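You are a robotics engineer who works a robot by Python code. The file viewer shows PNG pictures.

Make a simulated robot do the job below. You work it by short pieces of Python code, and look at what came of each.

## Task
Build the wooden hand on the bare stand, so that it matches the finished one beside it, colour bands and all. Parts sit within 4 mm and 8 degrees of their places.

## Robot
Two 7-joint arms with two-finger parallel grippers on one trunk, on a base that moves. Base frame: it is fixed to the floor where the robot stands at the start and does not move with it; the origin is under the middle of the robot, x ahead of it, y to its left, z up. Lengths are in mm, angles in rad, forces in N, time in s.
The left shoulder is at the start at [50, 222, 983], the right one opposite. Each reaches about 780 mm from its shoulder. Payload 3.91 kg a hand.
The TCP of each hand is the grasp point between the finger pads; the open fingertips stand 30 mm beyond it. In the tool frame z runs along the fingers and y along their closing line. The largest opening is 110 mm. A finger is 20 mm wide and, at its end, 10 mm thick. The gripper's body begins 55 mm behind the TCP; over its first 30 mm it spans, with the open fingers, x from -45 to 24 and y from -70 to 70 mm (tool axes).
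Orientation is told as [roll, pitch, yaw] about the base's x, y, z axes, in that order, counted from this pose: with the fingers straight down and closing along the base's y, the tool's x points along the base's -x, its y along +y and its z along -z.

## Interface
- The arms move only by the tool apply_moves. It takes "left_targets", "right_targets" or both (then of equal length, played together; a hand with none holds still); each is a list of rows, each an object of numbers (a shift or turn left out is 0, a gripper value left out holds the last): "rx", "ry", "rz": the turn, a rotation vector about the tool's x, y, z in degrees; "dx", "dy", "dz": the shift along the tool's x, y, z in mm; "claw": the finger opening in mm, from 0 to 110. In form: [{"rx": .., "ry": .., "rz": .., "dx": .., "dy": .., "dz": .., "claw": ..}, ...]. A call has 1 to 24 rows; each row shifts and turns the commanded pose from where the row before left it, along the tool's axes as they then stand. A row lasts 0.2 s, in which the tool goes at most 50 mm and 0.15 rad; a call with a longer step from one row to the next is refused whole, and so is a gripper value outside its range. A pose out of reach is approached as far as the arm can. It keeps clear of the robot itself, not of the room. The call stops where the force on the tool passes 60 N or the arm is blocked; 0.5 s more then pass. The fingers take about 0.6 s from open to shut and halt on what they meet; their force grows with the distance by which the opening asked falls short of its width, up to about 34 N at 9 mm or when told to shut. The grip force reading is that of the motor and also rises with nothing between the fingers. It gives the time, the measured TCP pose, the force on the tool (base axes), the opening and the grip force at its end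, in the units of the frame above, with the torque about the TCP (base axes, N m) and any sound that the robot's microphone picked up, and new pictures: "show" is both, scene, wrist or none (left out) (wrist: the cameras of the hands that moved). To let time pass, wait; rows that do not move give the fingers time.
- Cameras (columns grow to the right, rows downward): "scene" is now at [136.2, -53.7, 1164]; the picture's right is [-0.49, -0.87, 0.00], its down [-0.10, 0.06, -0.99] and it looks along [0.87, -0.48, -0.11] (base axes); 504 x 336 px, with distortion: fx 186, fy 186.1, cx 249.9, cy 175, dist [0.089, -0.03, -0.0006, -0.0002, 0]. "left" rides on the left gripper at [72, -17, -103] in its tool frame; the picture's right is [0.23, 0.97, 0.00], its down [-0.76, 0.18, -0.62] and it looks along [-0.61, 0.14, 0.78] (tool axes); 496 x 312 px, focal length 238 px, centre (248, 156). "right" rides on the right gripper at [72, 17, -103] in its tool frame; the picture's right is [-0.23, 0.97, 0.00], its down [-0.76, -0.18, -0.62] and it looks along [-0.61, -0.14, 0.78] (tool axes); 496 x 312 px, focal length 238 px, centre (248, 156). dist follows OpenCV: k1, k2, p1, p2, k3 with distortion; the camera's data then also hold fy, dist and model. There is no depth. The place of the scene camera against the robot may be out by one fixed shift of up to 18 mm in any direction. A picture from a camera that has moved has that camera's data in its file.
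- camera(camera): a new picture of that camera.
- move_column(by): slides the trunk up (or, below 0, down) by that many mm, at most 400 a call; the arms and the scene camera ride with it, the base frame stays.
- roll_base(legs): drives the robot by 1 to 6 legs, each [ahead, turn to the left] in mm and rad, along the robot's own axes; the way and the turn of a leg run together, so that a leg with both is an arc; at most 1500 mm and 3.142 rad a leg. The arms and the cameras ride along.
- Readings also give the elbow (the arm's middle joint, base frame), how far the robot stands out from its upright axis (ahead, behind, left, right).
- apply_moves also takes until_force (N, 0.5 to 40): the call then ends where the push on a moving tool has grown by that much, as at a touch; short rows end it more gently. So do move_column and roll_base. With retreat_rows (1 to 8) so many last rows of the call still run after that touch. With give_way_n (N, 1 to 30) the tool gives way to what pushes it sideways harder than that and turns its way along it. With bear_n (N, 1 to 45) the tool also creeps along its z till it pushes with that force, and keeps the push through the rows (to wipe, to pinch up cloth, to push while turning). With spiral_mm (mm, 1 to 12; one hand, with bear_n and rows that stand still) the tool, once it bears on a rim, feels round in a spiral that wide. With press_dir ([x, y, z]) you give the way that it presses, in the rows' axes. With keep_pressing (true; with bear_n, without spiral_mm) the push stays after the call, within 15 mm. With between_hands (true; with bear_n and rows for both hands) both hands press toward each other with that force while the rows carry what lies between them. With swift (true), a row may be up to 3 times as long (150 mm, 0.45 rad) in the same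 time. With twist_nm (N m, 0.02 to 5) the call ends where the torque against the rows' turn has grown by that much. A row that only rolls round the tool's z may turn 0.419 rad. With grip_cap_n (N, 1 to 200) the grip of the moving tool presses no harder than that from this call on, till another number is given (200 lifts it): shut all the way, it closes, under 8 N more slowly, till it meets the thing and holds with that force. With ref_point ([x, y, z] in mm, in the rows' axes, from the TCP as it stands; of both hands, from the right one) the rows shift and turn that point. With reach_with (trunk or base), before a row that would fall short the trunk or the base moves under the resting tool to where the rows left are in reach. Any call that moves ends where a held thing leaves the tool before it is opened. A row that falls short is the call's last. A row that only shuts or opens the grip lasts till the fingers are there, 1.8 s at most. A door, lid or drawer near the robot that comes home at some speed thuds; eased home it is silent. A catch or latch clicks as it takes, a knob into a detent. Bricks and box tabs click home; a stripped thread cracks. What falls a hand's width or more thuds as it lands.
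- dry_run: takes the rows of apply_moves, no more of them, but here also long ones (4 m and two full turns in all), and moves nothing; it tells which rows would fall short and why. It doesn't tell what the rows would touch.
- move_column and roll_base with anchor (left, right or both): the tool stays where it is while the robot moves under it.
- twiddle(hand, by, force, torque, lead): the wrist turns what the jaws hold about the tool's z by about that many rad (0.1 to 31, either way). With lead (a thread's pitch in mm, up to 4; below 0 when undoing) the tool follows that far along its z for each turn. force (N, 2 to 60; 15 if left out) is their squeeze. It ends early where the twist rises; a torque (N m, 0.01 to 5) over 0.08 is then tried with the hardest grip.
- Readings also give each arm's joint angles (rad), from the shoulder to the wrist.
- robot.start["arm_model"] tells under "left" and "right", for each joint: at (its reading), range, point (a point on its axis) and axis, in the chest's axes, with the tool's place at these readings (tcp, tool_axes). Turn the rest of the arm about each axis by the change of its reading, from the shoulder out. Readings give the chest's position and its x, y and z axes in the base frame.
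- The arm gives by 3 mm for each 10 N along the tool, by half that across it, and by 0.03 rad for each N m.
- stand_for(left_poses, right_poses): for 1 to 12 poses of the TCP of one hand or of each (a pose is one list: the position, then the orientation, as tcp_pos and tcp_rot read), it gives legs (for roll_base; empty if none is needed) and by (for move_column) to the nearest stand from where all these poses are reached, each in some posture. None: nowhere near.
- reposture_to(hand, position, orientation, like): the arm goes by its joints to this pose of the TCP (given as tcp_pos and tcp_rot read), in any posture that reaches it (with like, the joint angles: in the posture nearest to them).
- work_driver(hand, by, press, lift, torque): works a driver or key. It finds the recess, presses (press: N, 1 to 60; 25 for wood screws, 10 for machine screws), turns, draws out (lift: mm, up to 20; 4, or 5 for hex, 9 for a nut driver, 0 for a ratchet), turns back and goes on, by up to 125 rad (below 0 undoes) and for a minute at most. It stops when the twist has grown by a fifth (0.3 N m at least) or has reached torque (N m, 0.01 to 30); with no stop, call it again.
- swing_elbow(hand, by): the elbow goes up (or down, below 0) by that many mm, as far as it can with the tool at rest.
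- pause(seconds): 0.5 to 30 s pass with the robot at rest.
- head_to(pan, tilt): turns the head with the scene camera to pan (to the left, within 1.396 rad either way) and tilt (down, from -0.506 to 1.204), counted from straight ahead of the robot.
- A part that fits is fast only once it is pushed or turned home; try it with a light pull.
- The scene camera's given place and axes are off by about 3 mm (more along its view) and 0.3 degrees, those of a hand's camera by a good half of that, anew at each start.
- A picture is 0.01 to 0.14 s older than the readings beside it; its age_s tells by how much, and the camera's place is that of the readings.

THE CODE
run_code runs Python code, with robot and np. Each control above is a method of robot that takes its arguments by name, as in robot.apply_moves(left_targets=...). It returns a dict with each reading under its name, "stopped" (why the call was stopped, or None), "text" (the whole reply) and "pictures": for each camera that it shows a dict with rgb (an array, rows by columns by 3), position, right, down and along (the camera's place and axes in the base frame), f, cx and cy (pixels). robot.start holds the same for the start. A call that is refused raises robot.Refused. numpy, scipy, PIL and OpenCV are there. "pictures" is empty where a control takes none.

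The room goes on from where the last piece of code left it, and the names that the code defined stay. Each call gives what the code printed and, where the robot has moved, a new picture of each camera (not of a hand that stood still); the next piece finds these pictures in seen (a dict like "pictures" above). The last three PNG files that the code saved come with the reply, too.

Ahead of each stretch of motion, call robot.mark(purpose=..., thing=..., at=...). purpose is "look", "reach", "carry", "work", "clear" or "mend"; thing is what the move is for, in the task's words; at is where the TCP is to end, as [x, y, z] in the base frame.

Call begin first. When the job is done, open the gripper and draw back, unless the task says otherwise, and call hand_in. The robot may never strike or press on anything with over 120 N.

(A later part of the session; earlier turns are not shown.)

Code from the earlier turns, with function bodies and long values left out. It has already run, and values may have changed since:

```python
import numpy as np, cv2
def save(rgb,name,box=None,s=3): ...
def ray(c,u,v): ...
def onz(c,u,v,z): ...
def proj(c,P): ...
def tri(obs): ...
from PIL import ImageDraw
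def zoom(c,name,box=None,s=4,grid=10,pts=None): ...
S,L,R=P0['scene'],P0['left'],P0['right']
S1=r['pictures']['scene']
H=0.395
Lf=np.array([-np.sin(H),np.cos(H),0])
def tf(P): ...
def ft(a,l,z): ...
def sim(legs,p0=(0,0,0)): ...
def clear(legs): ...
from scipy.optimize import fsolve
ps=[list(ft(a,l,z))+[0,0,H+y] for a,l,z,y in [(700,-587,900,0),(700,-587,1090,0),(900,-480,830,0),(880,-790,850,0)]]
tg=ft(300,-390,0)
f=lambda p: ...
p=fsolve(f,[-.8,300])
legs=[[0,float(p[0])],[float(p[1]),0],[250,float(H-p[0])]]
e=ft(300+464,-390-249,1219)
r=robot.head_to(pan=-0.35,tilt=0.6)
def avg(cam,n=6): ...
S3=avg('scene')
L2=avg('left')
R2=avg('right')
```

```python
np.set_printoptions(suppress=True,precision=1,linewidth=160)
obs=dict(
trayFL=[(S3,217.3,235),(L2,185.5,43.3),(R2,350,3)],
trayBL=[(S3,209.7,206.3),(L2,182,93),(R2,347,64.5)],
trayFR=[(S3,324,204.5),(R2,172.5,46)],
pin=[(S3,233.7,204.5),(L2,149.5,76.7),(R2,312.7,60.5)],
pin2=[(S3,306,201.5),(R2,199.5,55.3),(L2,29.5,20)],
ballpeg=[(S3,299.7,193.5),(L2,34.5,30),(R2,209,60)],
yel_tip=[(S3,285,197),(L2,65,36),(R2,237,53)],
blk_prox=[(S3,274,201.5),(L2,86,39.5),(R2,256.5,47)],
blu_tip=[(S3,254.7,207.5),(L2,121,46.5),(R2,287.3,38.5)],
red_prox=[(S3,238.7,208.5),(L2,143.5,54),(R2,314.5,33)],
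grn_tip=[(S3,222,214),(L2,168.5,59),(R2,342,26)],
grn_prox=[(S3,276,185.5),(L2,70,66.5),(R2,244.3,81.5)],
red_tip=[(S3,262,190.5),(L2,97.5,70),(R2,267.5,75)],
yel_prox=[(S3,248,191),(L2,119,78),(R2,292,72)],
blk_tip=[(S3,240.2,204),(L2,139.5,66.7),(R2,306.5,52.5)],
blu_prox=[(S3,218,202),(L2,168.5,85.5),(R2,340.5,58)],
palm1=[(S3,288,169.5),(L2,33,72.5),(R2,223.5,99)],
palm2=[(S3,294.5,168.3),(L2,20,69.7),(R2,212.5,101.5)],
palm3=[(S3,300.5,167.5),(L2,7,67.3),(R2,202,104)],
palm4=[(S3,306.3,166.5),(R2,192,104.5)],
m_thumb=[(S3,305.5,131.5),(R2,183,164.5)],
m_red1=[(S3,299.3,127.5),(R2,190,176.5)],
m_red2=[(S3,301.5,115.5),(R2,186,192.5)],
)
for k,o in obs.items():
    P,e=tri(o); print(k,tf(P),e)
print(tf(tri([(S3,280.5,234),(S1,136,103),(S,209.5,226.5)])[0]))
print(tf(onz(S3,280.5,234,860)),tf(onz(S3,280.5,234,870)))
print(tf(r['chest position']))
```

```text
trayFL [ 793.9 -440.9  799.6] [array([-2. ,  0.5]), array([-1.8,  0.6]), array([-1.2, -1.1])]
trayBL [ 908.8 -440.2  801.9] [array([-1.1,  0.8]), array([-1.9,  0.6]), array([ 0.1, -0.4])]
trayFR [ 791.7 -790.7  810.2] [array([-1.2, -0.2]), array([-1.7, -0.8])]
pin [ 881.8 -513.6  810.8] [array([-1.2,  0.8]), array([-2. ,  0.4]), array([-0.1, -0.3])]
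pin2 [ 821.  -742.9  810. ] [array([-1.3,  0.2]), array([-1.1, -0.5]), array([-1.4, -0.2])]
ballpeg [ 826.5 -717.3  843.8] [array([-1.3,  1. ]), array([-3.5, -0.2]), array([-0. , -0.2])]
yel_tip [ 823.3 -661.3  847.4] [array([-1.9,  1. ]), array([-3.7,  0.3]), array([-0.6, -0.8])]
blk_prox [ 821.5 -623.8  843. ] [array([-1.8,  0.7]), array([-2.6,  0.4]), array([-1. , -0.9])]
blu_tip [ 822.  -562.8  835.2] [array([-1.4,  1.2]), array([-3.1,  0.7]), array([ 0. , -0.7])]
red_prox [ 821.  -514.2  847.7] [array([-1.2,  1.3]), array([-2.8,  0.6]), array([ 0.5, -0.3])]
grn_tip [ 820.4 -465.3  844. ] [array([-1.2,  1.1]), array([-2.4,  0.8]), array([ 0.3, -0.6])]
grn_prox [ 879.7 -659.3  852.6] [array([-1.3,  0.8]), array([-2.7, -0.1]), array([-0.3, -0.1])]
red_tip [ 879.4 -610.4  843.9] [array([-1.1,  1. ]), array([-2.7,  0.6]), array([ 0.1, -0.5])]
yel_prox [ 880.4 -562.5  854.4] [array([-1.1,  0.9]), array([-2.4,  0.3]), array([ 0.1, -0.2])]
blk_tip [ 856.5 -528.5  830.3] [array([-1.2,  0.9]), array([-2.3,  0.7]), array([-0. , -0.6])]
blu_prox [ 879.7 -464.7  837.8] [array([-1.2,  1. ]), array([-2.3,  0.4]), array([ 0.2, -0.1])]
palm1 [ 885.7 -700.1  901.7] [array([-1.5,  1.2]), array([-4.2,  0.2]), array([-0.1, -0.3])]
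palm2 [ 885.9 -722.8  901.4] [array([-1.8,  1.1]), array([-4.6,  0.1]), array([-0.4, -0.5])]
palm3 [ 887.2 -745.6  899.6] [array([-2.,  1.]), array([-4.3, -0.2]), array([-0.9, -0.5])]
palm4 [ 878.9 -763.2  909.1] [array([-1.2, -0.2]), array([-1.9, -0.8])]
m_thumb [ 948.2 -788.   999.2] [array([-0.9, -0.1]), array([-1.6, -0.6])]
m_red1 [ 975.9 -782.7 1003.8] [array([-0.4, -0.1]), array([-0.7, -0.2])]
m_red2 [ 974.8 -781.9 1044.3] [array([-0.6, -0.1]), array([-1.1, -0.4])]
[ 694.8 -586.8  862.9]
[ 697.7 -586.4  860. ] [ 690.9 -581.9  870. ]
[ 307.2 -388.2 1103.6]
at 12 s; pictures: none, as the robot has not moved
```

```python
from scipy.optimize import least_squares
keys=[k for k,o in obs.items() if len(o)==3]
def shifted(c,d):
    c=dict(c); c['position']=np.array(c['position'])+d; return c
def res(d):
    out=[]
    for k in keys:
        o=[(shifted(c,ft(*d)) if c is S3 else c,u,v) for c,u,v in obs[k]]
        P,_=tri(o)
        for c,u,v in o: out+=list(proj(c,P)-[u,v])
    return np.r_[out,np.array(d)/20]
s=least_squares(res,[0,0,0]); print(s.x,np.std(s.fun))
dS=s.x
for k,o in obs.items():
    o=[(shifted(c,ft(*dS)) if c is S3 else c,u,v) for c,u,v in o]
    P,e=tri(o); print(k,tf(P),e)
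S3=avg('scene',16)
zoom(S3,'a.png',(270,98,320,180),13,5)
zoom(S3,'b.png',(250,220,310,280),14,5)
zoom(S1,'c.png',(78,14,148,100),12,5)
```

```text
[ 0.5  6.2 -9.8] 0.44071489742258546
trayFL [ 795.2 -438.4  791.2] [array([-0.7, -0.4]), array([0.2, 0.6]), array([-1.3, -1.2])]
trayBL [ 912.2 -437.6  792.1] [array([-0.1, -0. ]), array([-0. ,  0.5]), array([-0.2, -0.6])]
trayFR [ 796.8 -794.   792.8] [array([-0.1, -0. ]), array([-0.1, -0. ])]
pin [ 885.1 -511.9  800.9] [array([-0. , -0.1]), array([0.2, 0.3]), array([-0.2, -0.4])]
pin2 [ 824.  -744.6  799.3] [array([ 0.3, -0.6]), array([-0.6, -0.3]), array([1.9, 0.3])]
ballpeg [ 829.8 -718.8  833.3] [array([0.3, 0.1]), array([-0. ,  0.3]), array([0.4, 0. ])]
yel_tip [ 826.3 -661.8  837.3] [array([-0.3,  0.2]), array([-0.4,  0.6]), array([-0.3, -0.7])]
blk_prox [ 824.2 -623.6  833.2] [array([-0.3, -0.2]), array([0.4, 0.6]), array([-0.8, -0.8])]
blu_tip [ 824.4 -561.7  825.7] [array([-0. ,  0.3]), array([-0.4,  0.8]), array([ 0.1, -0.6])]
red_prox [ 823.2 -512.5  838.6] [array([0.2, 0.3]), array([-0.3,  0.6]), array([ 0.4, -0.4])]
grn_tip [ 822.3 -462.9  835.2] [array([0. , 0.2]), array([-0.2,  0.8]), array([ 0.1, -0.7])]
grn_prox [ 883.8 -659.9  842.1] [array([ 0.1, -0.1]), array([0.4, 0.1]), array([-0.1, -0.1])]
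red_tip [ 883.1 -610.2  833.6] [array([0.3, 0.1]), array([0.1, 0.7]), array([ 0.2, -0.5])]
yel_prox [ 884.  -561.5  844.5] [array([ 0.2, -0. ]), array([0.3, 0.3]), array([ 0. , -0.3])]
blk_tip [ 859.3 -526.9  820.7] [array([0., 0.]), array([0.1, 0.7]), array([-0.1, -0.6])]
blu_prox [ 882.8 -462.4  828.3] [array([-0.1,  0.1]), array([-0.2,  0.2]), array([-0.1, -0.2])]
palm1 [ 890.4 -701.8  891.2] [array([0. , 0.2]), array([-0.5,  0.5]), array([ 0.2, -0.3])]
palm2 [ 890.8 -725.   890.8] [array([-0.3,  0.2]), array([-0.7,  0.4]), array([-0.1, -0.4])]
palm3 [ 892.2 -748.2  888.9] [array([-0.4,  0. ]), array([-0.3,  0.2]), array([-0.5, -0.4])]
palm4 [ 888.  -767.3  891.7] [array([-0.4, -0. ]), array([-0.5, -0.2])]
m_thumb [ 962.8 -795.2  982.1] [array([-0.2, -0. ]), array([-0.2, -0.1])]
m_red1 [ 992.3 -790.1  986.4] [array([0.3, 0.1]), array([0.5, 0.2])]
m_red2 [ 992.4 -790.2 1027.8] [array([0.1, 0. ]), array([0.1, 0.1])]
at 12 s; pictures: a.png, b.png, c.png
```

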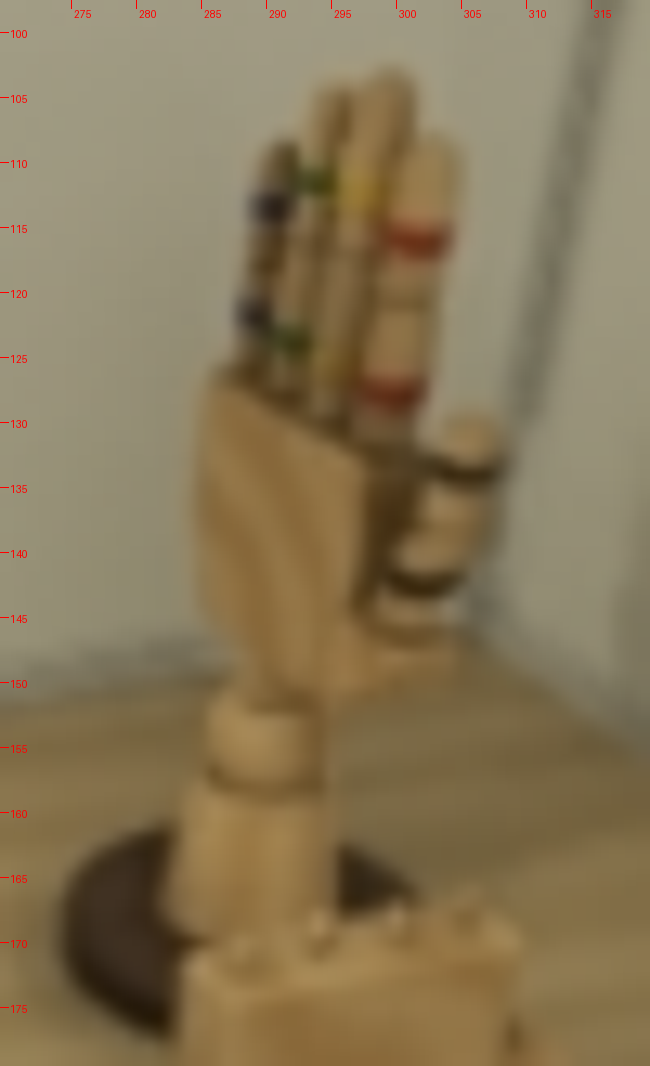

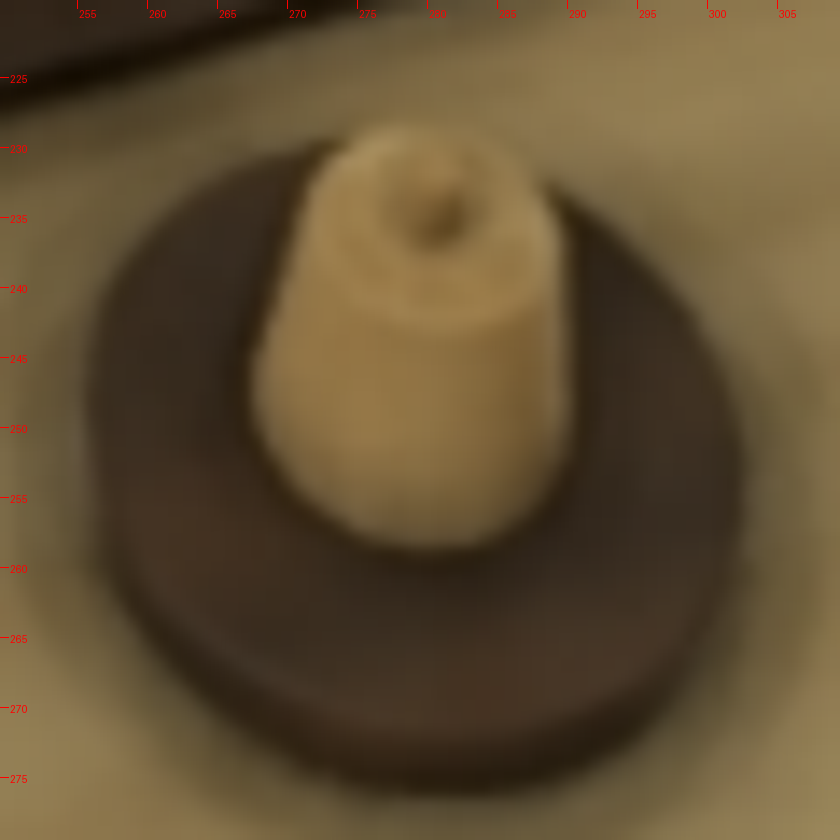

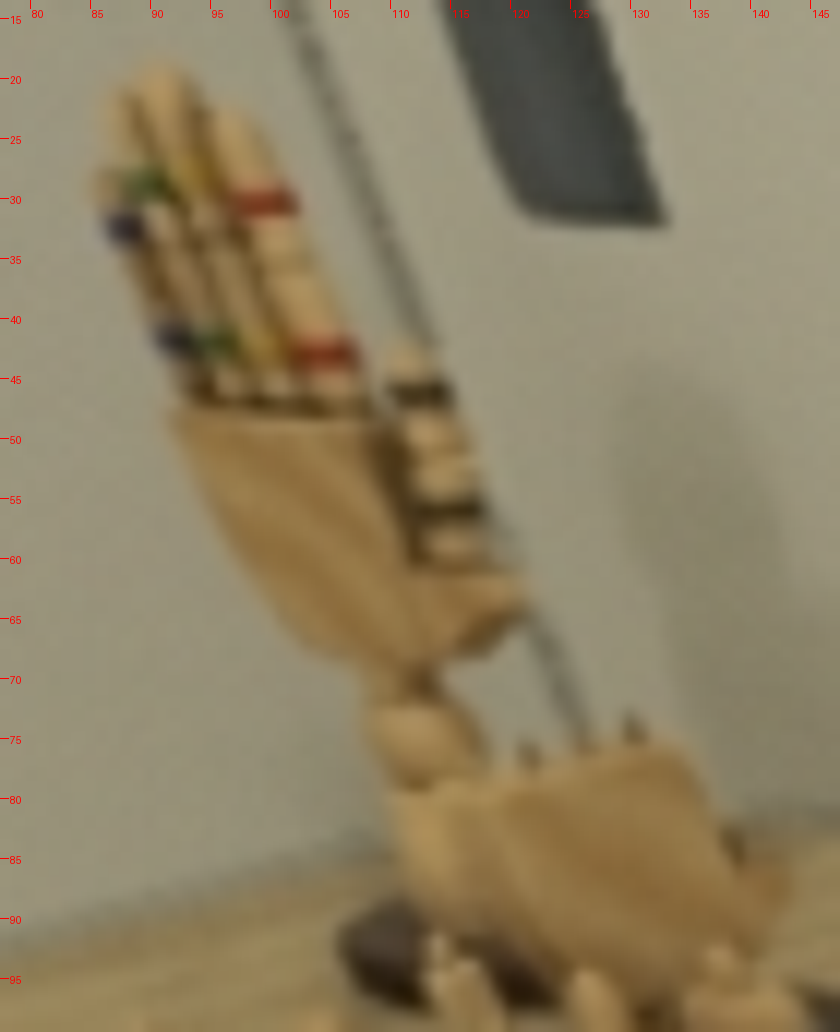

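```python
from scipy.spatial.transform import Rotation as Rot
R0=np.diag([-1.,1,-1])
def Rm(rpy): return Rot.from_euler('xyz',rpy).as_matrix()@R0
def Ry(deg,pitch=0):  # yaw from table heading, pitch>0: fingers lean to tool -x (away from camera side)
    return Rot.from_euler('z',H+np.radians(deg)).as_matrix()@Rot.from_euler('y',-np.radians(pitch)).as_matrix()@R0
last=dict(r)
def pose(h='right'): return np.array(last[h+'_tcp_pos'],float),Rm(last[h+'_tcp_rot'])
cmd={}
def mkrows(path,h='right',start=None):
    p,Rc=start if start is not None else (cmd.get(h) or pose(h)); rows=[]
    for q,Rq,cl in path:
        d=Rc.T@(q-p); w=np.degrees(Rot.from_matrix(Rc.T@Rq).as_rotvec())
        row=dict(dx=float(d[0]),dy=float(d[1]),dz=float(d[2]),rx=float(w[0]),ry=float(w[1]),rz=float(w[2]))
        if cl is not None: row['claw']=float(cl)
        rows.append(row); p,Rc=q,Rq
    return rows
def dry(a,l,z,yaw=0,pitch=0,h='right'):
    return robot.dry_run(**{h+'_targets':mkrows([(ft(a,l,z),Ry(yaw,pitch),None)],h)})['text']
for t in [(715,-604,960,0),(828,-718,830,0),(890,-736,870,90),(890,-736,920,90),(883,-462,830,0),(883,-462,880,0),(884,-660,830,0),(824,-615,830,90),(695,-587,1080,0),(640,-587,960,0),(695,-587,870,0)]:
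    print(t,dry(*t))
```

```text
(715, -604, 960, 0) every row is in reach
(828, -718, 830, 0) every row is in reach
(890, -736, 870, 90) right hand would fall short: row 1 (row 1: joint 6, 7 at its end (1 is at the shoulder); short by 268.0 mm and 1.1 rad; another posture of the arm reaches the last pose; with reach_with the robot looks for a place from which the rows are in reach)
(890, -736, 920, 90) right hand would fall short: row 1 (row 1: joint 6, 7 at its end (1 is at the shoulder); short by 241.0 mm and 1.117 rad; another posture of the arm reaches the last pose; with reach_with the robot looks for a place from which the rows are in reach)
(883, -462, 830, 0) every row is in reach
(883, -462, 880, 0) every row is in reach
(884, -660, 830, 0) every row is in reach
(824, -615, 830, 90) right hand would fall short: row 1 (row 1: joint 6, 7 at its end (1 is at the shoulder); short by 234.0 mm and 0.925 rad; another posture of the arm reaches the last pose; with reach_with the robot looks for a place from which the rows are in reach)
(695, -587, 1080, 0) every row is in reach
(640, -587, 960, 0) every row is in reach
(695, -587, 870, 0) every row is in reach
at 12 s; pictures: scene
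```

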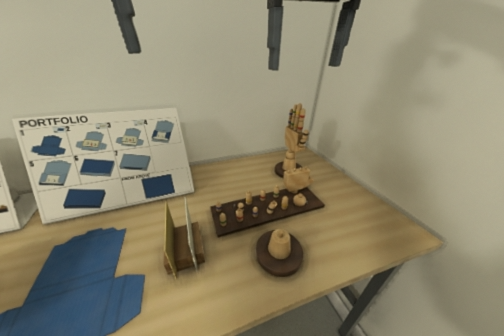

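```python
for t in [(890,-736,870,-90),(890,-736,960,-90),(695,-587,960,-179),(824,-615,830,-90),(650,-587,950,-179),(695,-587,1080,-179)]:
    print(t,dry(*t))
from scipy.spatial.transform import Slerp
def interp(way,h='right',step=40,rstep=0.14,ease=True):
    # way: list of (pos,R,claw); smooth evenly timed rows through them
    p,Rc=cmd.get(h) or pose(h); path=[]
    for q,Rq,cl in way:
        ang=np.linalg.norm(Rot.from_matrix(Rc.T@Rq).as_rotvec())
        n=max(1,int(np.ceil(max(np.linalg.norm(q-p)/step,ang/rstep))))
        sl=Slerp([0,1],Rot.from_matrix([Rc,Rq]))
        for i in range(1,n+1): path.append((p+(q-p)*i/n,sl(i/n).as_matrix(),cl))
        p,Rc=q,Rq
    return path
def brief(r,h='right'):
    p,Rc=pose(h); e=np.degrees(Rot.from_matrix(Rot.from_euler('z',-H).as_matrix()@Rc@R0).as_euler('xyz'))
    print('t',r['time_s'],'stop',r['stopped'],'tcp',tf(p),'rpy',e,'F',tf(r[h+'_wrist_force']),'T',[round(x,2) for x in tf(r[h+'_ft_torque'])],'w',r[h+'_grip_width'],'gf',r[h+'_grip_force'])
    extra=[l for l in r['text'].split('\n') if not any(l.startswith(k) for k in ('time_s','left_','right_','trunk tr','robot x','stands out','chest','head pan'))]
    if extra: print('  ',extra)
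def play(path,h='right',**kw):
    global last
    for i in range(0,len(path),24):
        seg=path[i:i+24]
        r=robot.apply_moves(**{h+'_targets':mkrows(seg,h)},**kw); last=r
        if r['stopped'] or 'bear_n' in kw or 'give_way_n' in kw: cmd[h]=None; break
        cmd[h]=(seg[-1][0].copy(),seg[-1][1].copy())
    brief(r,h); return r
def go(way,h='right',step=40,rstep=0.14,**kw): return play(interp(way,h,step,rstep),h,**kw)
robot.mark(purpose="reach",thing="wrist ball",at=ft(828,-718,828).tolist())
r=go([(ft(735,-625,990),Ry(0),70)])
R3=avg('right',8);S4=avg('scene',4)
print(r['right_joint angles'],tf(r['right_elbow']),tf(r['chest position']))
zoom(R3,'a.png',None,2.5,20)
```

```text
(890, -736, 870, -90) every row is in reach
(890, -736, 960, -90) every row is in reach
(695, -587, 960, -179) every row is in reach
(824, -615, 830, -90) every row is in reach
(650, -587, 950, -179) every row is in reach
(695, -587, 1080, -179) every row is in reach
t 13.6 stop None tcp [ 736.7 -624.8  991. ] rpy [-0.1 -0.2 -0.2] F [ 0.1 -0.3 -0.1] T [np.float64(-0.01), np.float64(0.03), np.float64(0.0)] w 70.0 gf 0.1
   ["right joints allow a turn about the tool's z of: [5.411, -0.698]"]
[2.103, 0.927, -1.991, 1.859, -1.271, 1.504, -2.269] [ 536.4 -833.3 1194. ] [ 307.2 -388.  1104.1]
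at 14 s; pictures: scene, right, a.png
```

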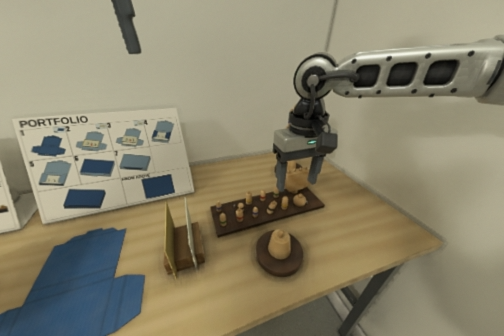

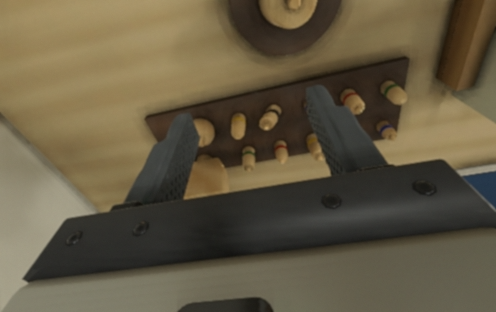

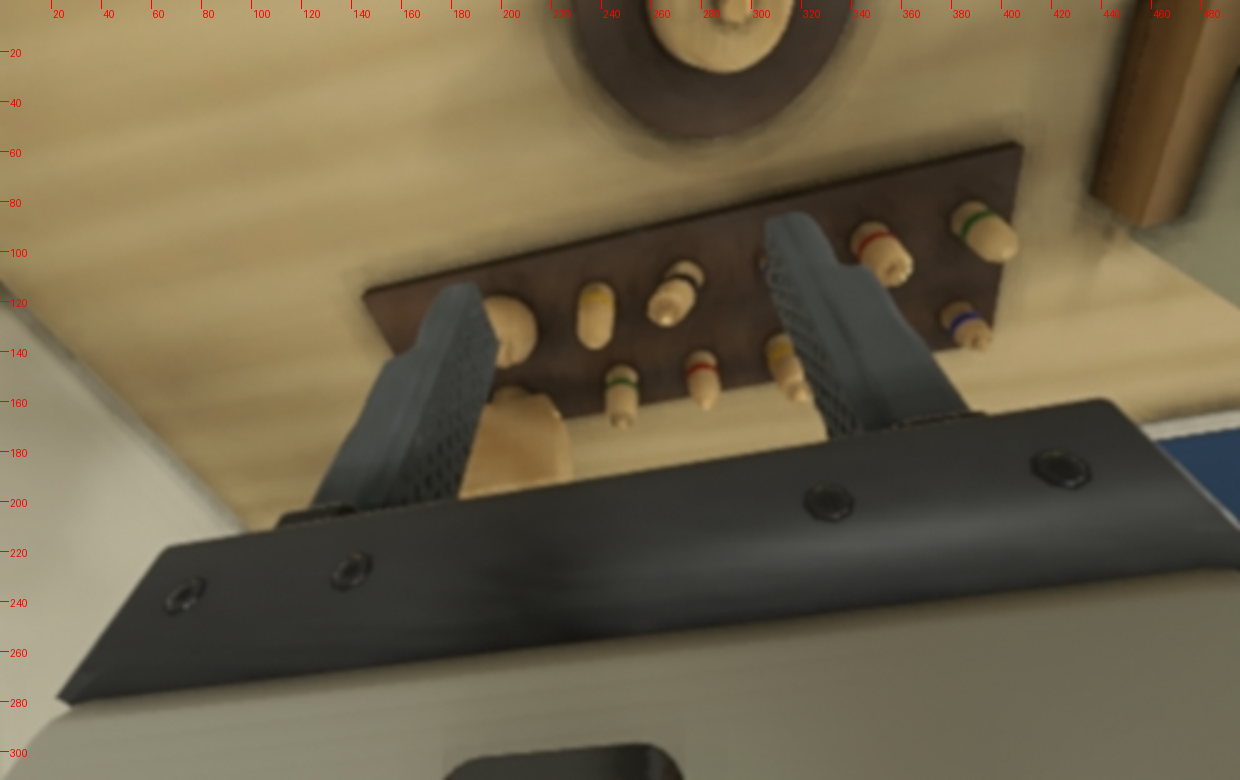

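```python
R3=avg('right',12)
zoom(R3,'a.png',(250,0,330,40),14,5)
zoom(R3,'b.png',(180,95,300,200),9,5)
zoom(R3,'c.png',(295,70,415,170),9,5)
```

```text
at 14 s; pictures: a.png, b.png, c.png
```

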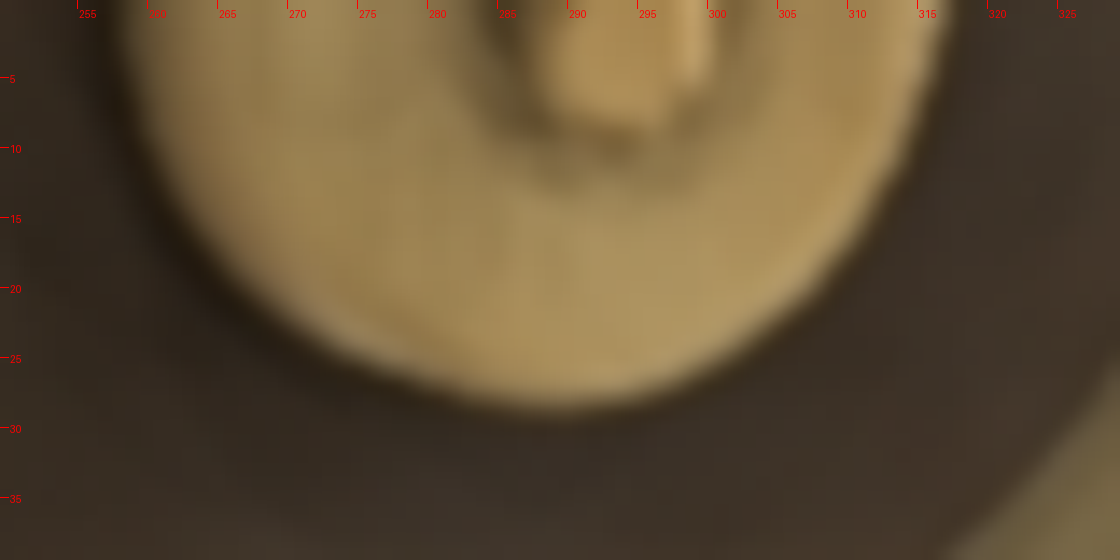

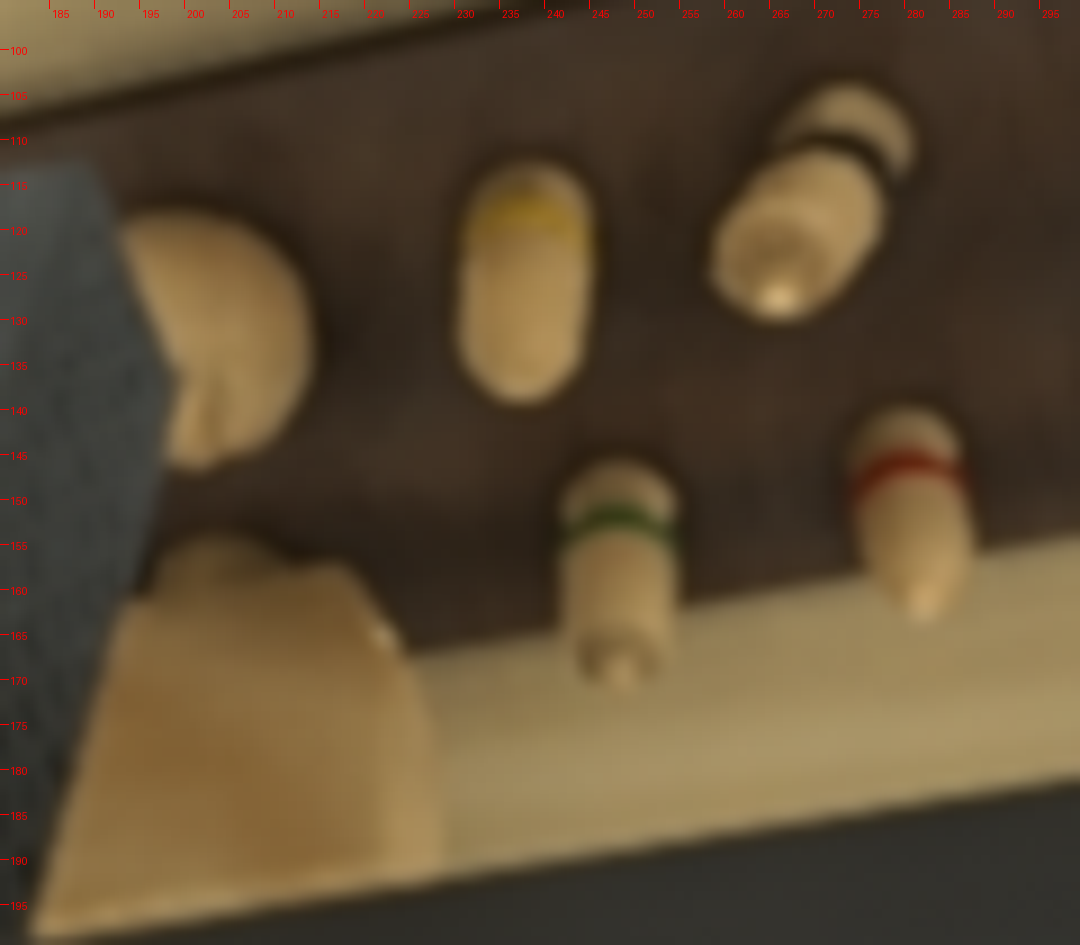

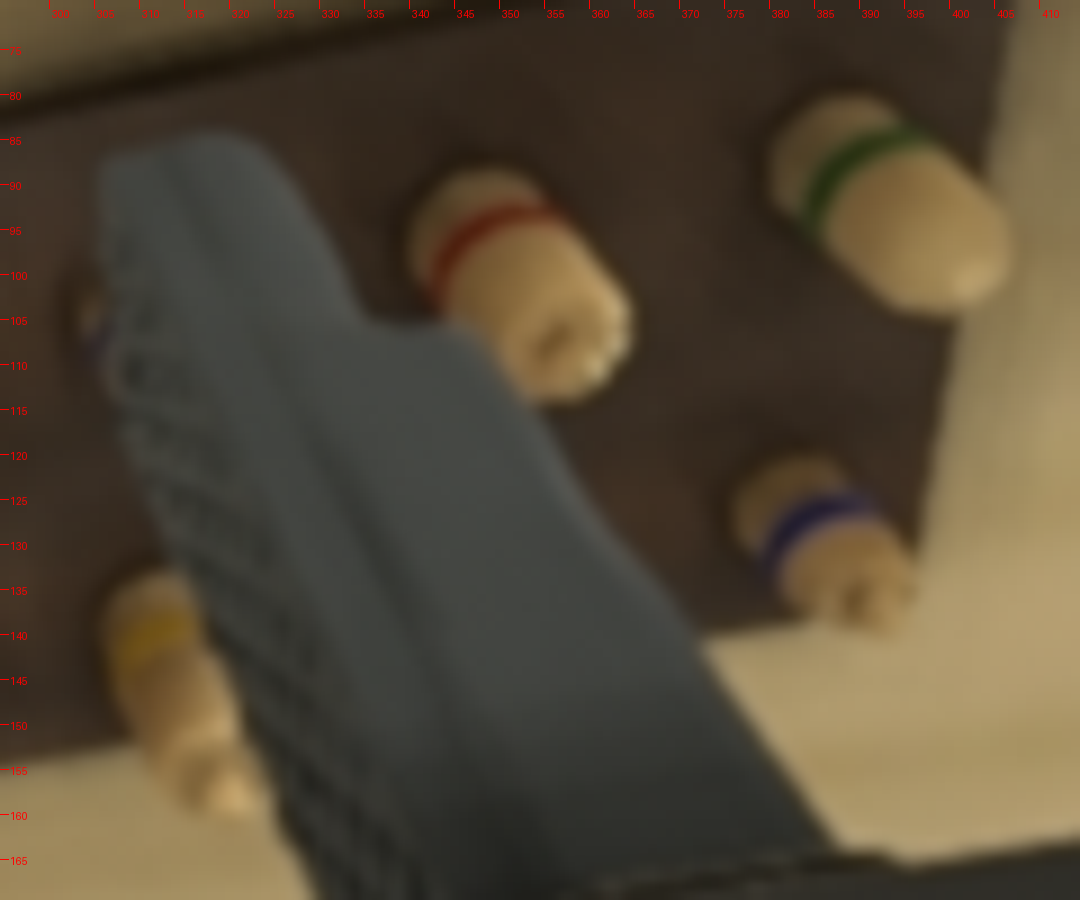

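```python
r=go([(ft(790,-690,935),Ry(0),60),(ft(822,-719,888),Ry(0),56)])
R4=avg('right',12)
zoom(R4,'a.png',None,2.5,20)
pb=proj(R4,ft(828,-719,820))
zoom(R4,'b.png',(pb[0]-60,max(0,pb[1]-50),pb[0]+60,pb[1]+50),9,5)
```

```text
t 15.0 stop None tcp [ 822.7 -720.   887.7] rpy [-0.   0.3 -0.1] F [-0.4 -0.   0.5] T [np.float64(0.02), np.float64(0.01), np.float64(0.02)] w 55.9 gf 0.1
   ["right joints allow a turn about the tool's z of: [5.76, -0.175]"]
at 15 s; pictures: scene, right, a.png, b.png
```

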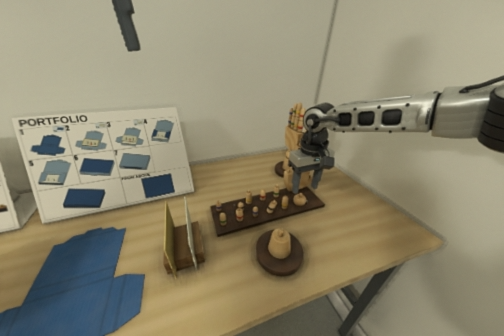

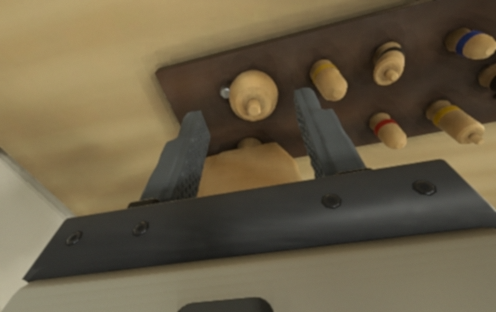

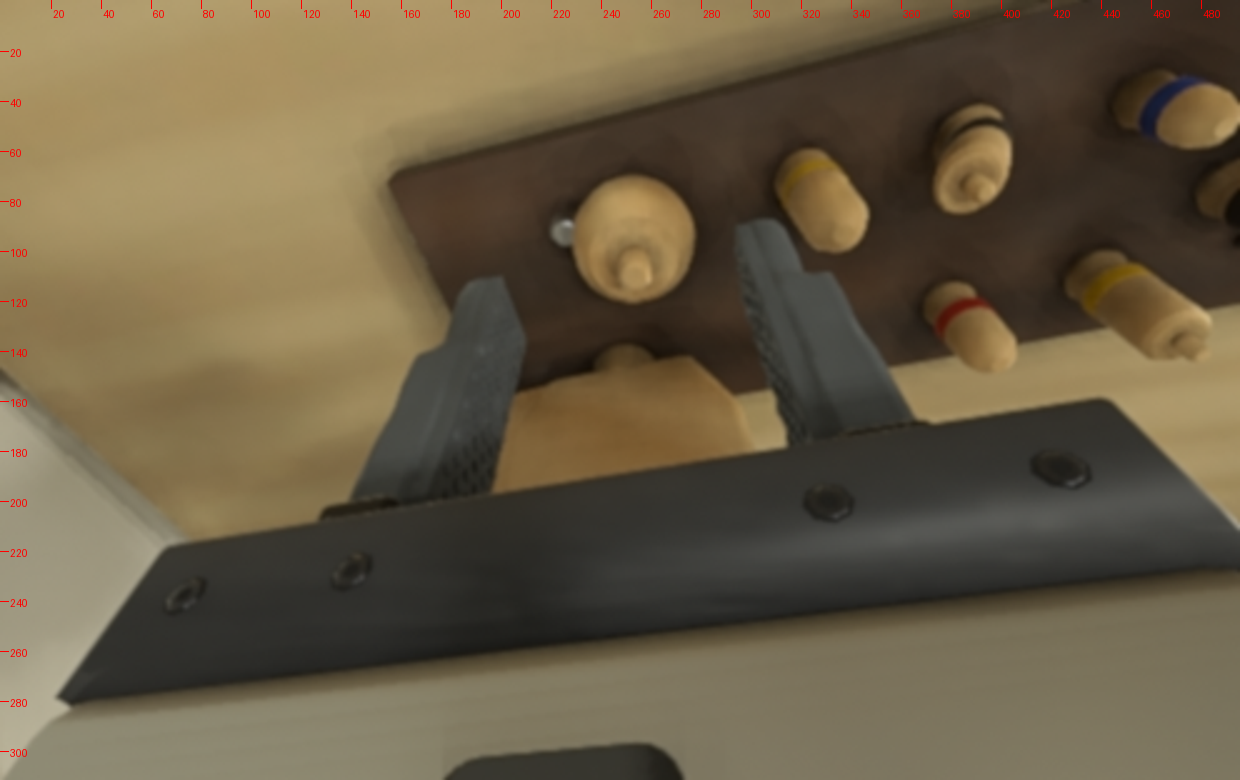

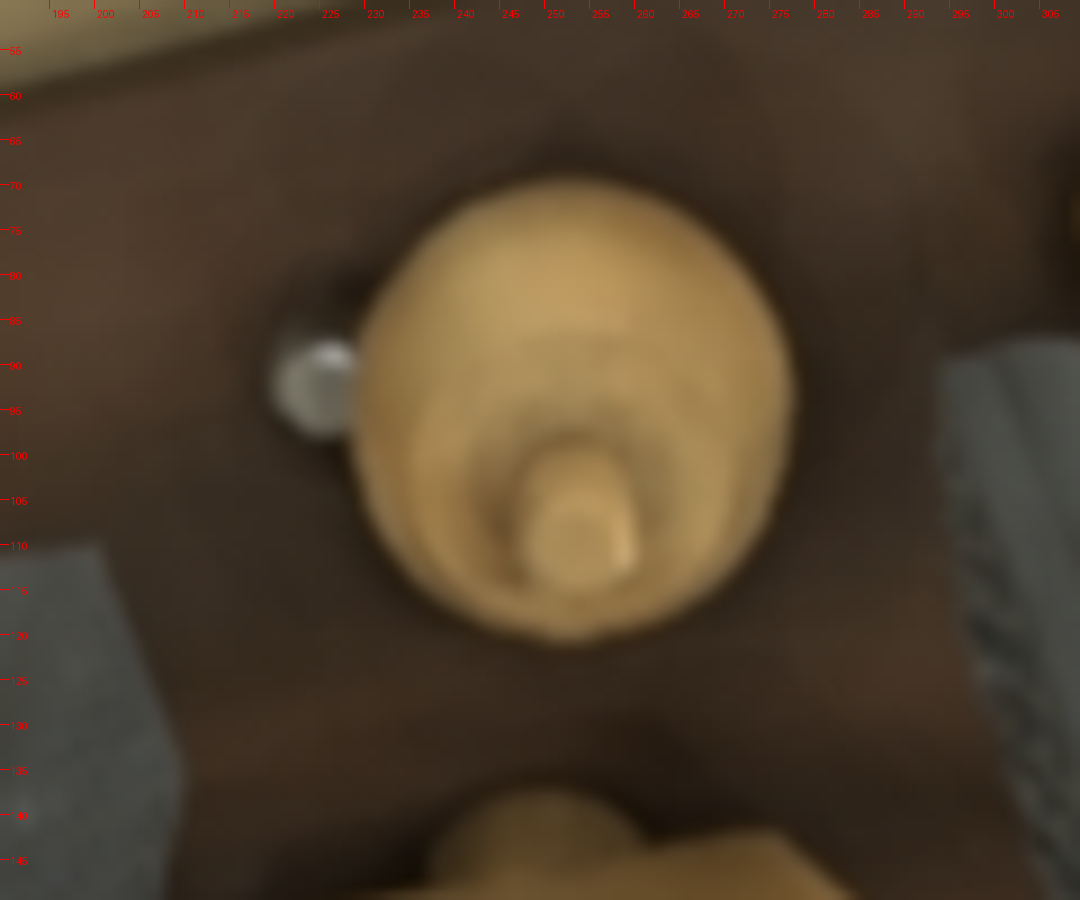

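```python
from scipy.ndimage import gaussian_filter
def sharp(c,sig=1.1,it=25):
    im=(np.asarray(c['rgb'],float)/255)+1e-3; e=im.copy()
    for i in range(it):
        b=gaussian_filter(e,(sig,sig,0)); e*=gaussian_filter(im/np.maximum(b,1e-4),(sig,sig,0))
    d=dict(c); d['rgb']=np.clip(e*255,0,255); return d
R4=avg('right',24)
R4s=sharp(R4)
zoom(R4s,'a.png',(205,60,295,150),11,5)
zoom(R4s,'b.png',(300,20,496,160),6,10)
zoom(sharp(R3),'c.png',(250,0,330,40),12,5)
```

```text
at 15 s; pictures: a.png, b.png, c.png
```

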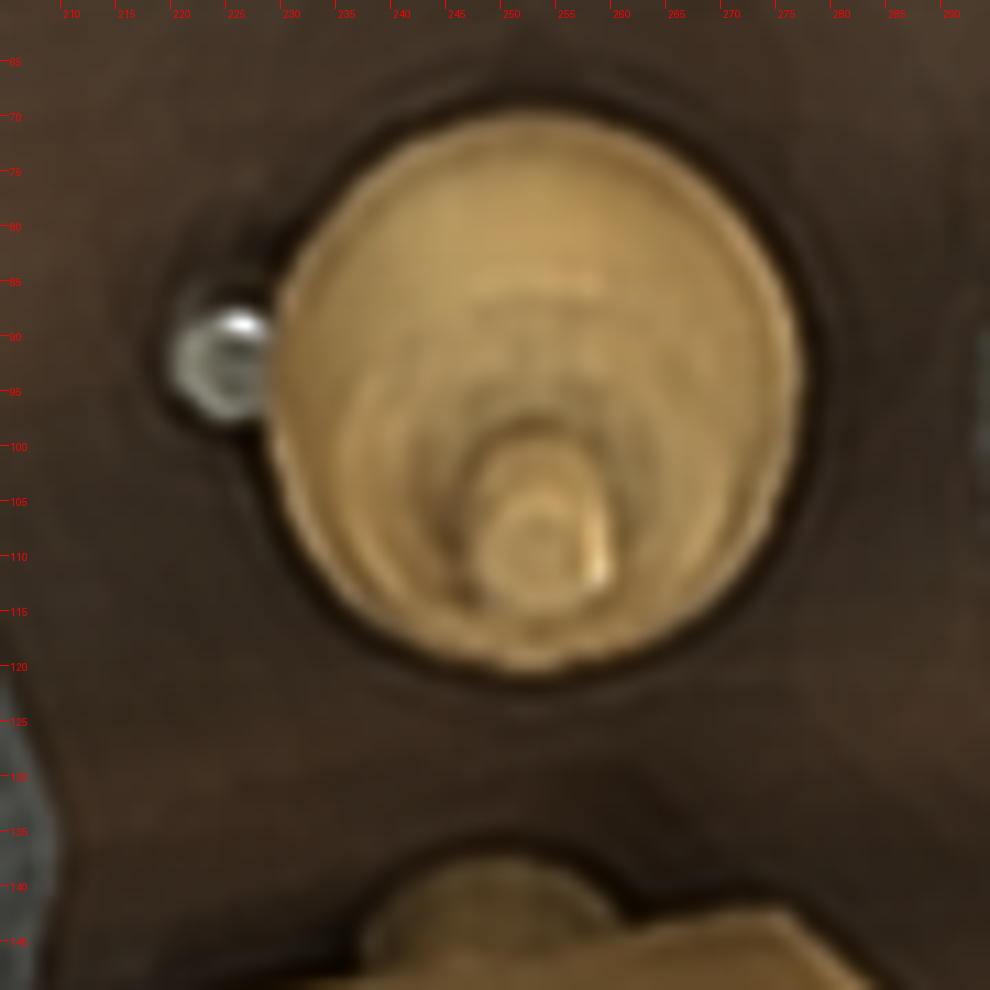

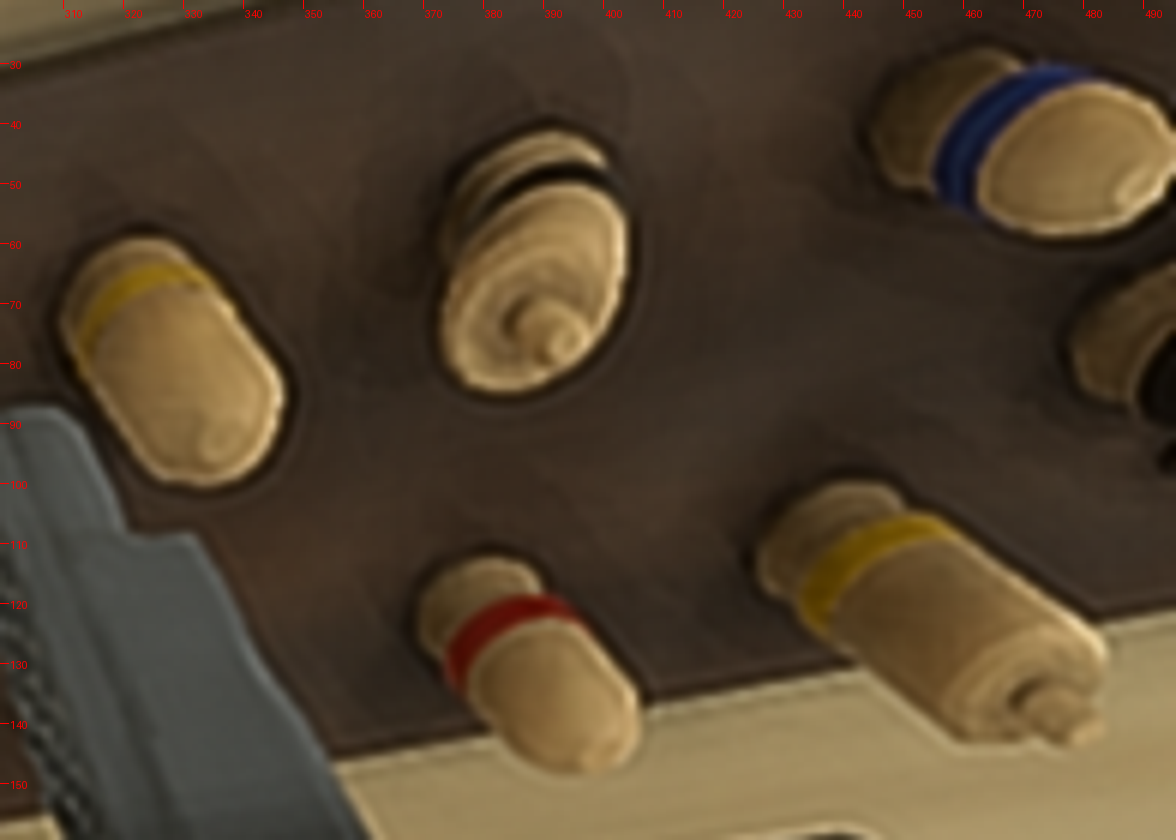

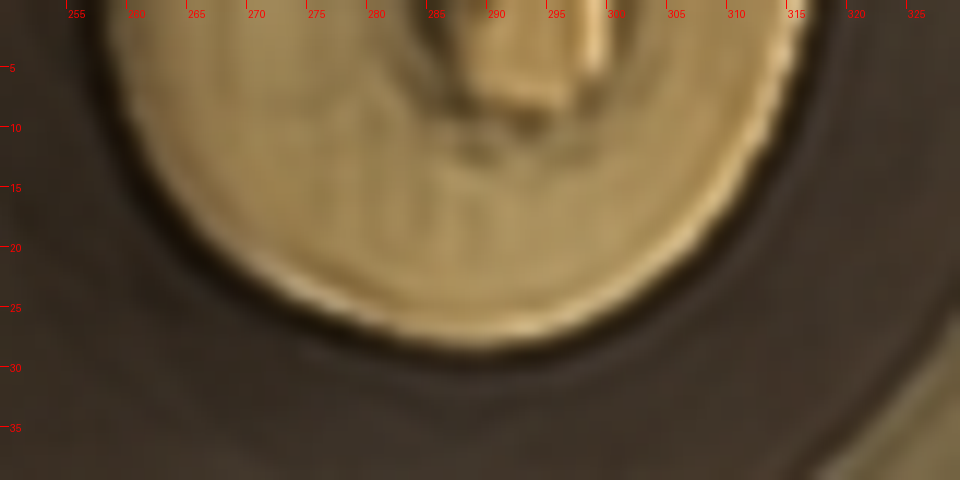

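```python
zoom(sharp(R2),'a.png',(165,0,360,115),6,10)
for k,o in dict(ballpeg=[(R4,253.3,110.5),(R2,209,60)],pin=[(R4,225.3,92.5),(R2,199.5,55.3)],blk=[(R4,392,76.5),(R3,266,127),(R2,256.5,47)],yel=[(R4,478,140),(R3,319.5,157.5),(R2,292.5,72.5)],
   FR=[(R4,154,70),(R3,143.5,116.5),(R2,172.5,46)],FL=[(R3,408,57),(R2,350,3),(L2,185.5,43.3)],ballpeg2=[(R4,253.3,110.5),(L2,34.5,30)],pin2=[(R4,225.3,92.5),(L2,29.5,20),(shifted(S3,ft(*dS)),306,201.5)]).items():
    P,e=tri(o); print(k,tf(P),e)
print(tf(R4['position']),tf(R3['position']),tf(R2['position']))
def circ(a,l,z,rad,n=48):
    t=np.linspace(0,2*np.pi,n+1); return np.array([ft(a+rad*np.cos(x),l+rad*np.sin(x),z) for x in t])
def over(c,name,box,s,curves,grid=5):
    im=zoom(c,name,box,s,grid); d=ImageDraw.Draw(im); box=[int(b) for b in box]
    for cv in curves:
        p=np.atleast_2d(proj(c,cv)); p=(p-box[:2]+.5)*s
        if len(p)==1: d.ellipse([p[0,0]-2,p[0,1]-2,p[0,0]+2,p[0,1]+2],fill=(0,255,255))
        else: d.line([tuple(x) for x in p],fill=(0,255,255))
    im.save(name); return im
zoom(sharp(L2,0.7,10),'b.png',(0,0,200,130),6,10)
```

```text
ballpeg [ 827.8 -717.7  839. ] [array([-0.7,  0.6]), array([ 0.3, -0.2])]
pin [ 822.  -739.6  810. ] [array([-1.3,  0.9]), array([ 0.5, -0.4])]
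blk [ 825.4 -622.8  834.7] [array([-0.6, -1.1]), array([0.6, 0.7]), array([-0.2, -0.1])]
yel [ 884.2 -560.8  845.5] [array([-1.8, -1.6]), array([0.7, 1.7]), array([-0. , -0.6])]
FR [ 797.9 -798.2  783. ] [array([-0.2, -0.4]), array([1. , 0.4]), array([-0.5, -0.2])]
FL [ 795.  -437.7  791.1] [array([0.5, 1.5]), array([-1. , -1.4]), array([0.5, 0.6])]
ballpeg2 [ 828.9 -717.4  835.3] [array([-0. , -0.6]), array([-0. ,  0.2])]
pin2 [ 822.2 -741.3  803.4] [array([-2.6, -1.7]), array([2. , 0.1]), array([-0.1, -0.9])]
[ 749.2 -702.5  991.6] [ 663.4 -608.5 1093.7] [ 703.4 -612.3 1322.7]
at 15 s; pictures: a.png, b.png
```

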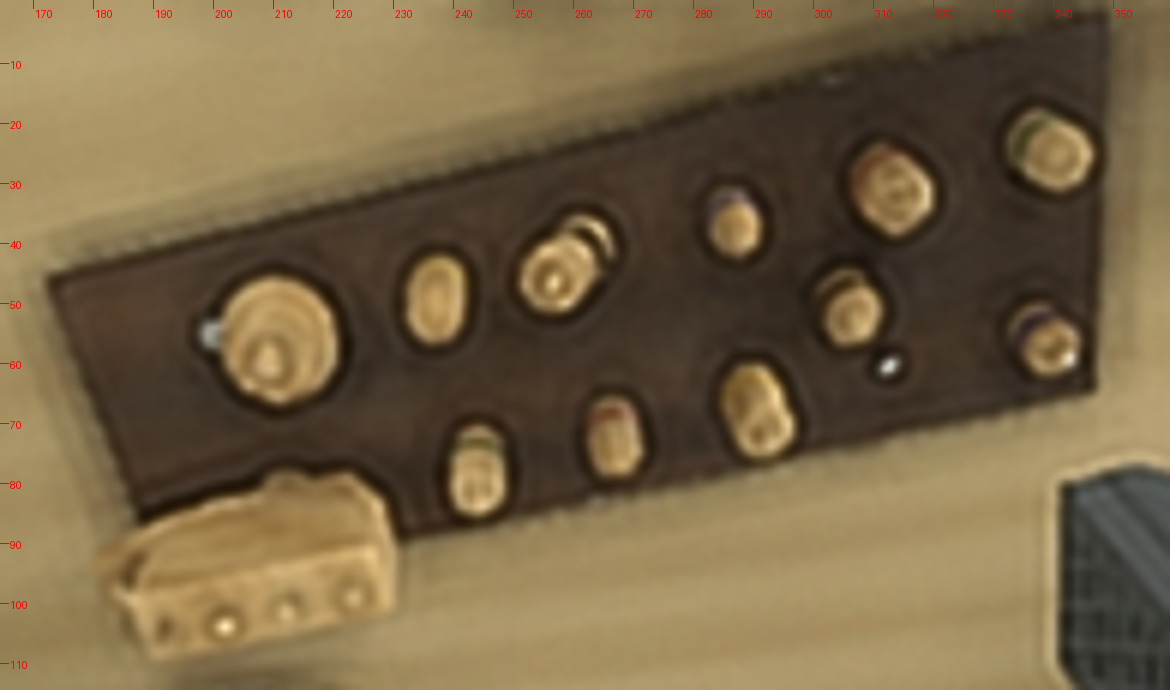

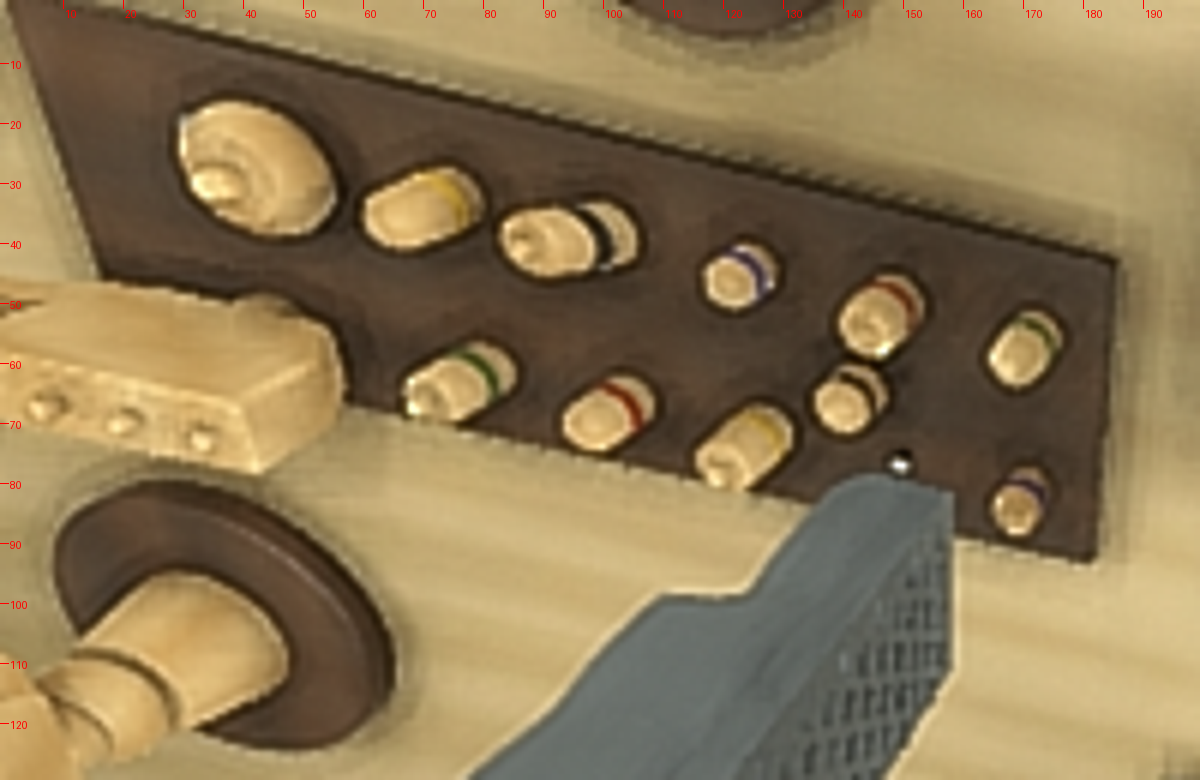

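```python
import skimage
```

```text
Traceback (most recent call last):
  File "code18", line 2, in <module>
    import skimage
ModuleNotFoundError: No module named 'skimage'
at 15 s; pictures: none, as the robot has not moved
```

```python
def contour(c,seed,rad=30,frac=0.5,U=8,ch=None,sig=None):
    rgb=np.asarray(c['rgb'],float); x0=max(0,int(seed[0]-rad));y0=max(0,int(seed[1]-rad));x1=min(rgb.shape[1],int(seed[0]+rad));y1=min(rgb.shape[0],int(seed[1]+rad))
    g=rgb[y0:y1,x0:x1,0] if ch is None else ch(rgb[y0:y1,x0:x1])
    G=cv2.resize(g.astype(np.float32),None,fx=U,fy=U,interpolation=cv2.INTER_CUBIC)
    lo=np.percentile(g,25); hi=g[int(seed[1])-y0,int(seed[0])-x0]
    m=(G>lo+(hi-lo)*frac).astype(np.uint8)
    n,lab=cv2.connectedComponents(m); m=(lab==lab[int((seed[1]-y0+.5)*U),int((seed[0]-x0+.5)*U)]).astype(np.uint8)
    cs,_=cv2.findContours(m,cv2.RETR_EXTERNAL,cv2.CHAIN_APPROX_NONE)
    p=max(cs,key=len)[:,0].astype(float); return (p+.5)/U-.5+[x0,y0]
TH=np.radians(np.arange(0,360,10)); DIR=np.c_[np.cos(TH),np.sin(TH)]
def supp(p): return (p@DIR.T).max(0)
def ballpts(x):
    a,l,zc,Rr,Rz=x[:5]
    return np.vstack([circ(a,l,zc+Rz*s,Rr*np.sqrt(1-s*s),36) for s in np.linspace(-.72,.72,9)])
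data=[(R4,contour(R4,(253,90),40,0.45),np.abs(np.degrees(TH)-180)>35),(R2,contour(R2,(211,55),18,0.45),np.abs(np.degrees(TH)-180)>55),(L2,contour(L2,(42,27),17,0.45),(np.abs(np.degrees(TH)-180)>60)&(np.degrees(TH)>50)&(np.degrees(TH)<310)),(R3,contour(R3,(205,130),18,0.45),(np.degrees(TH)<40)|(np.degrees(TH)>255))]
def rs(x): return np.concatenate([(supp(proj(c,ballpts(x)))-supp(p))[m] for c,p,m in data])
s=least_squares(rs,[828,-718,808,19,19]);print(s.x,np.std(s.fun))
a,l=s.x[:2]
for z in (820,824,828,832,836): print(z,proj(R4,ft(a,l,z)),proj(L2,ft(a,l,z)))
over(R4s,'a.png',(205,60,295,150),10,[circ(a,l,s.x[2],s.x[3]),circ(a,l,824,13.5),circ(a,l,824,4.5),circ(a,l,835,4)])
```

```text
[ 829.1 -717.7  810.    19.7   19.6] 0.428594070524462
820 [252.6 101.1] [39.7 28.7]
824 [252.7 103.4] [38.3 29.1]
828 [252.8 105.8] [36.9 29.5]
832 [252.9 108.2] [35.5 29.9]
836 [252.9 110.8] [34.  30.4]
at 15 s; pictures: a.png
```

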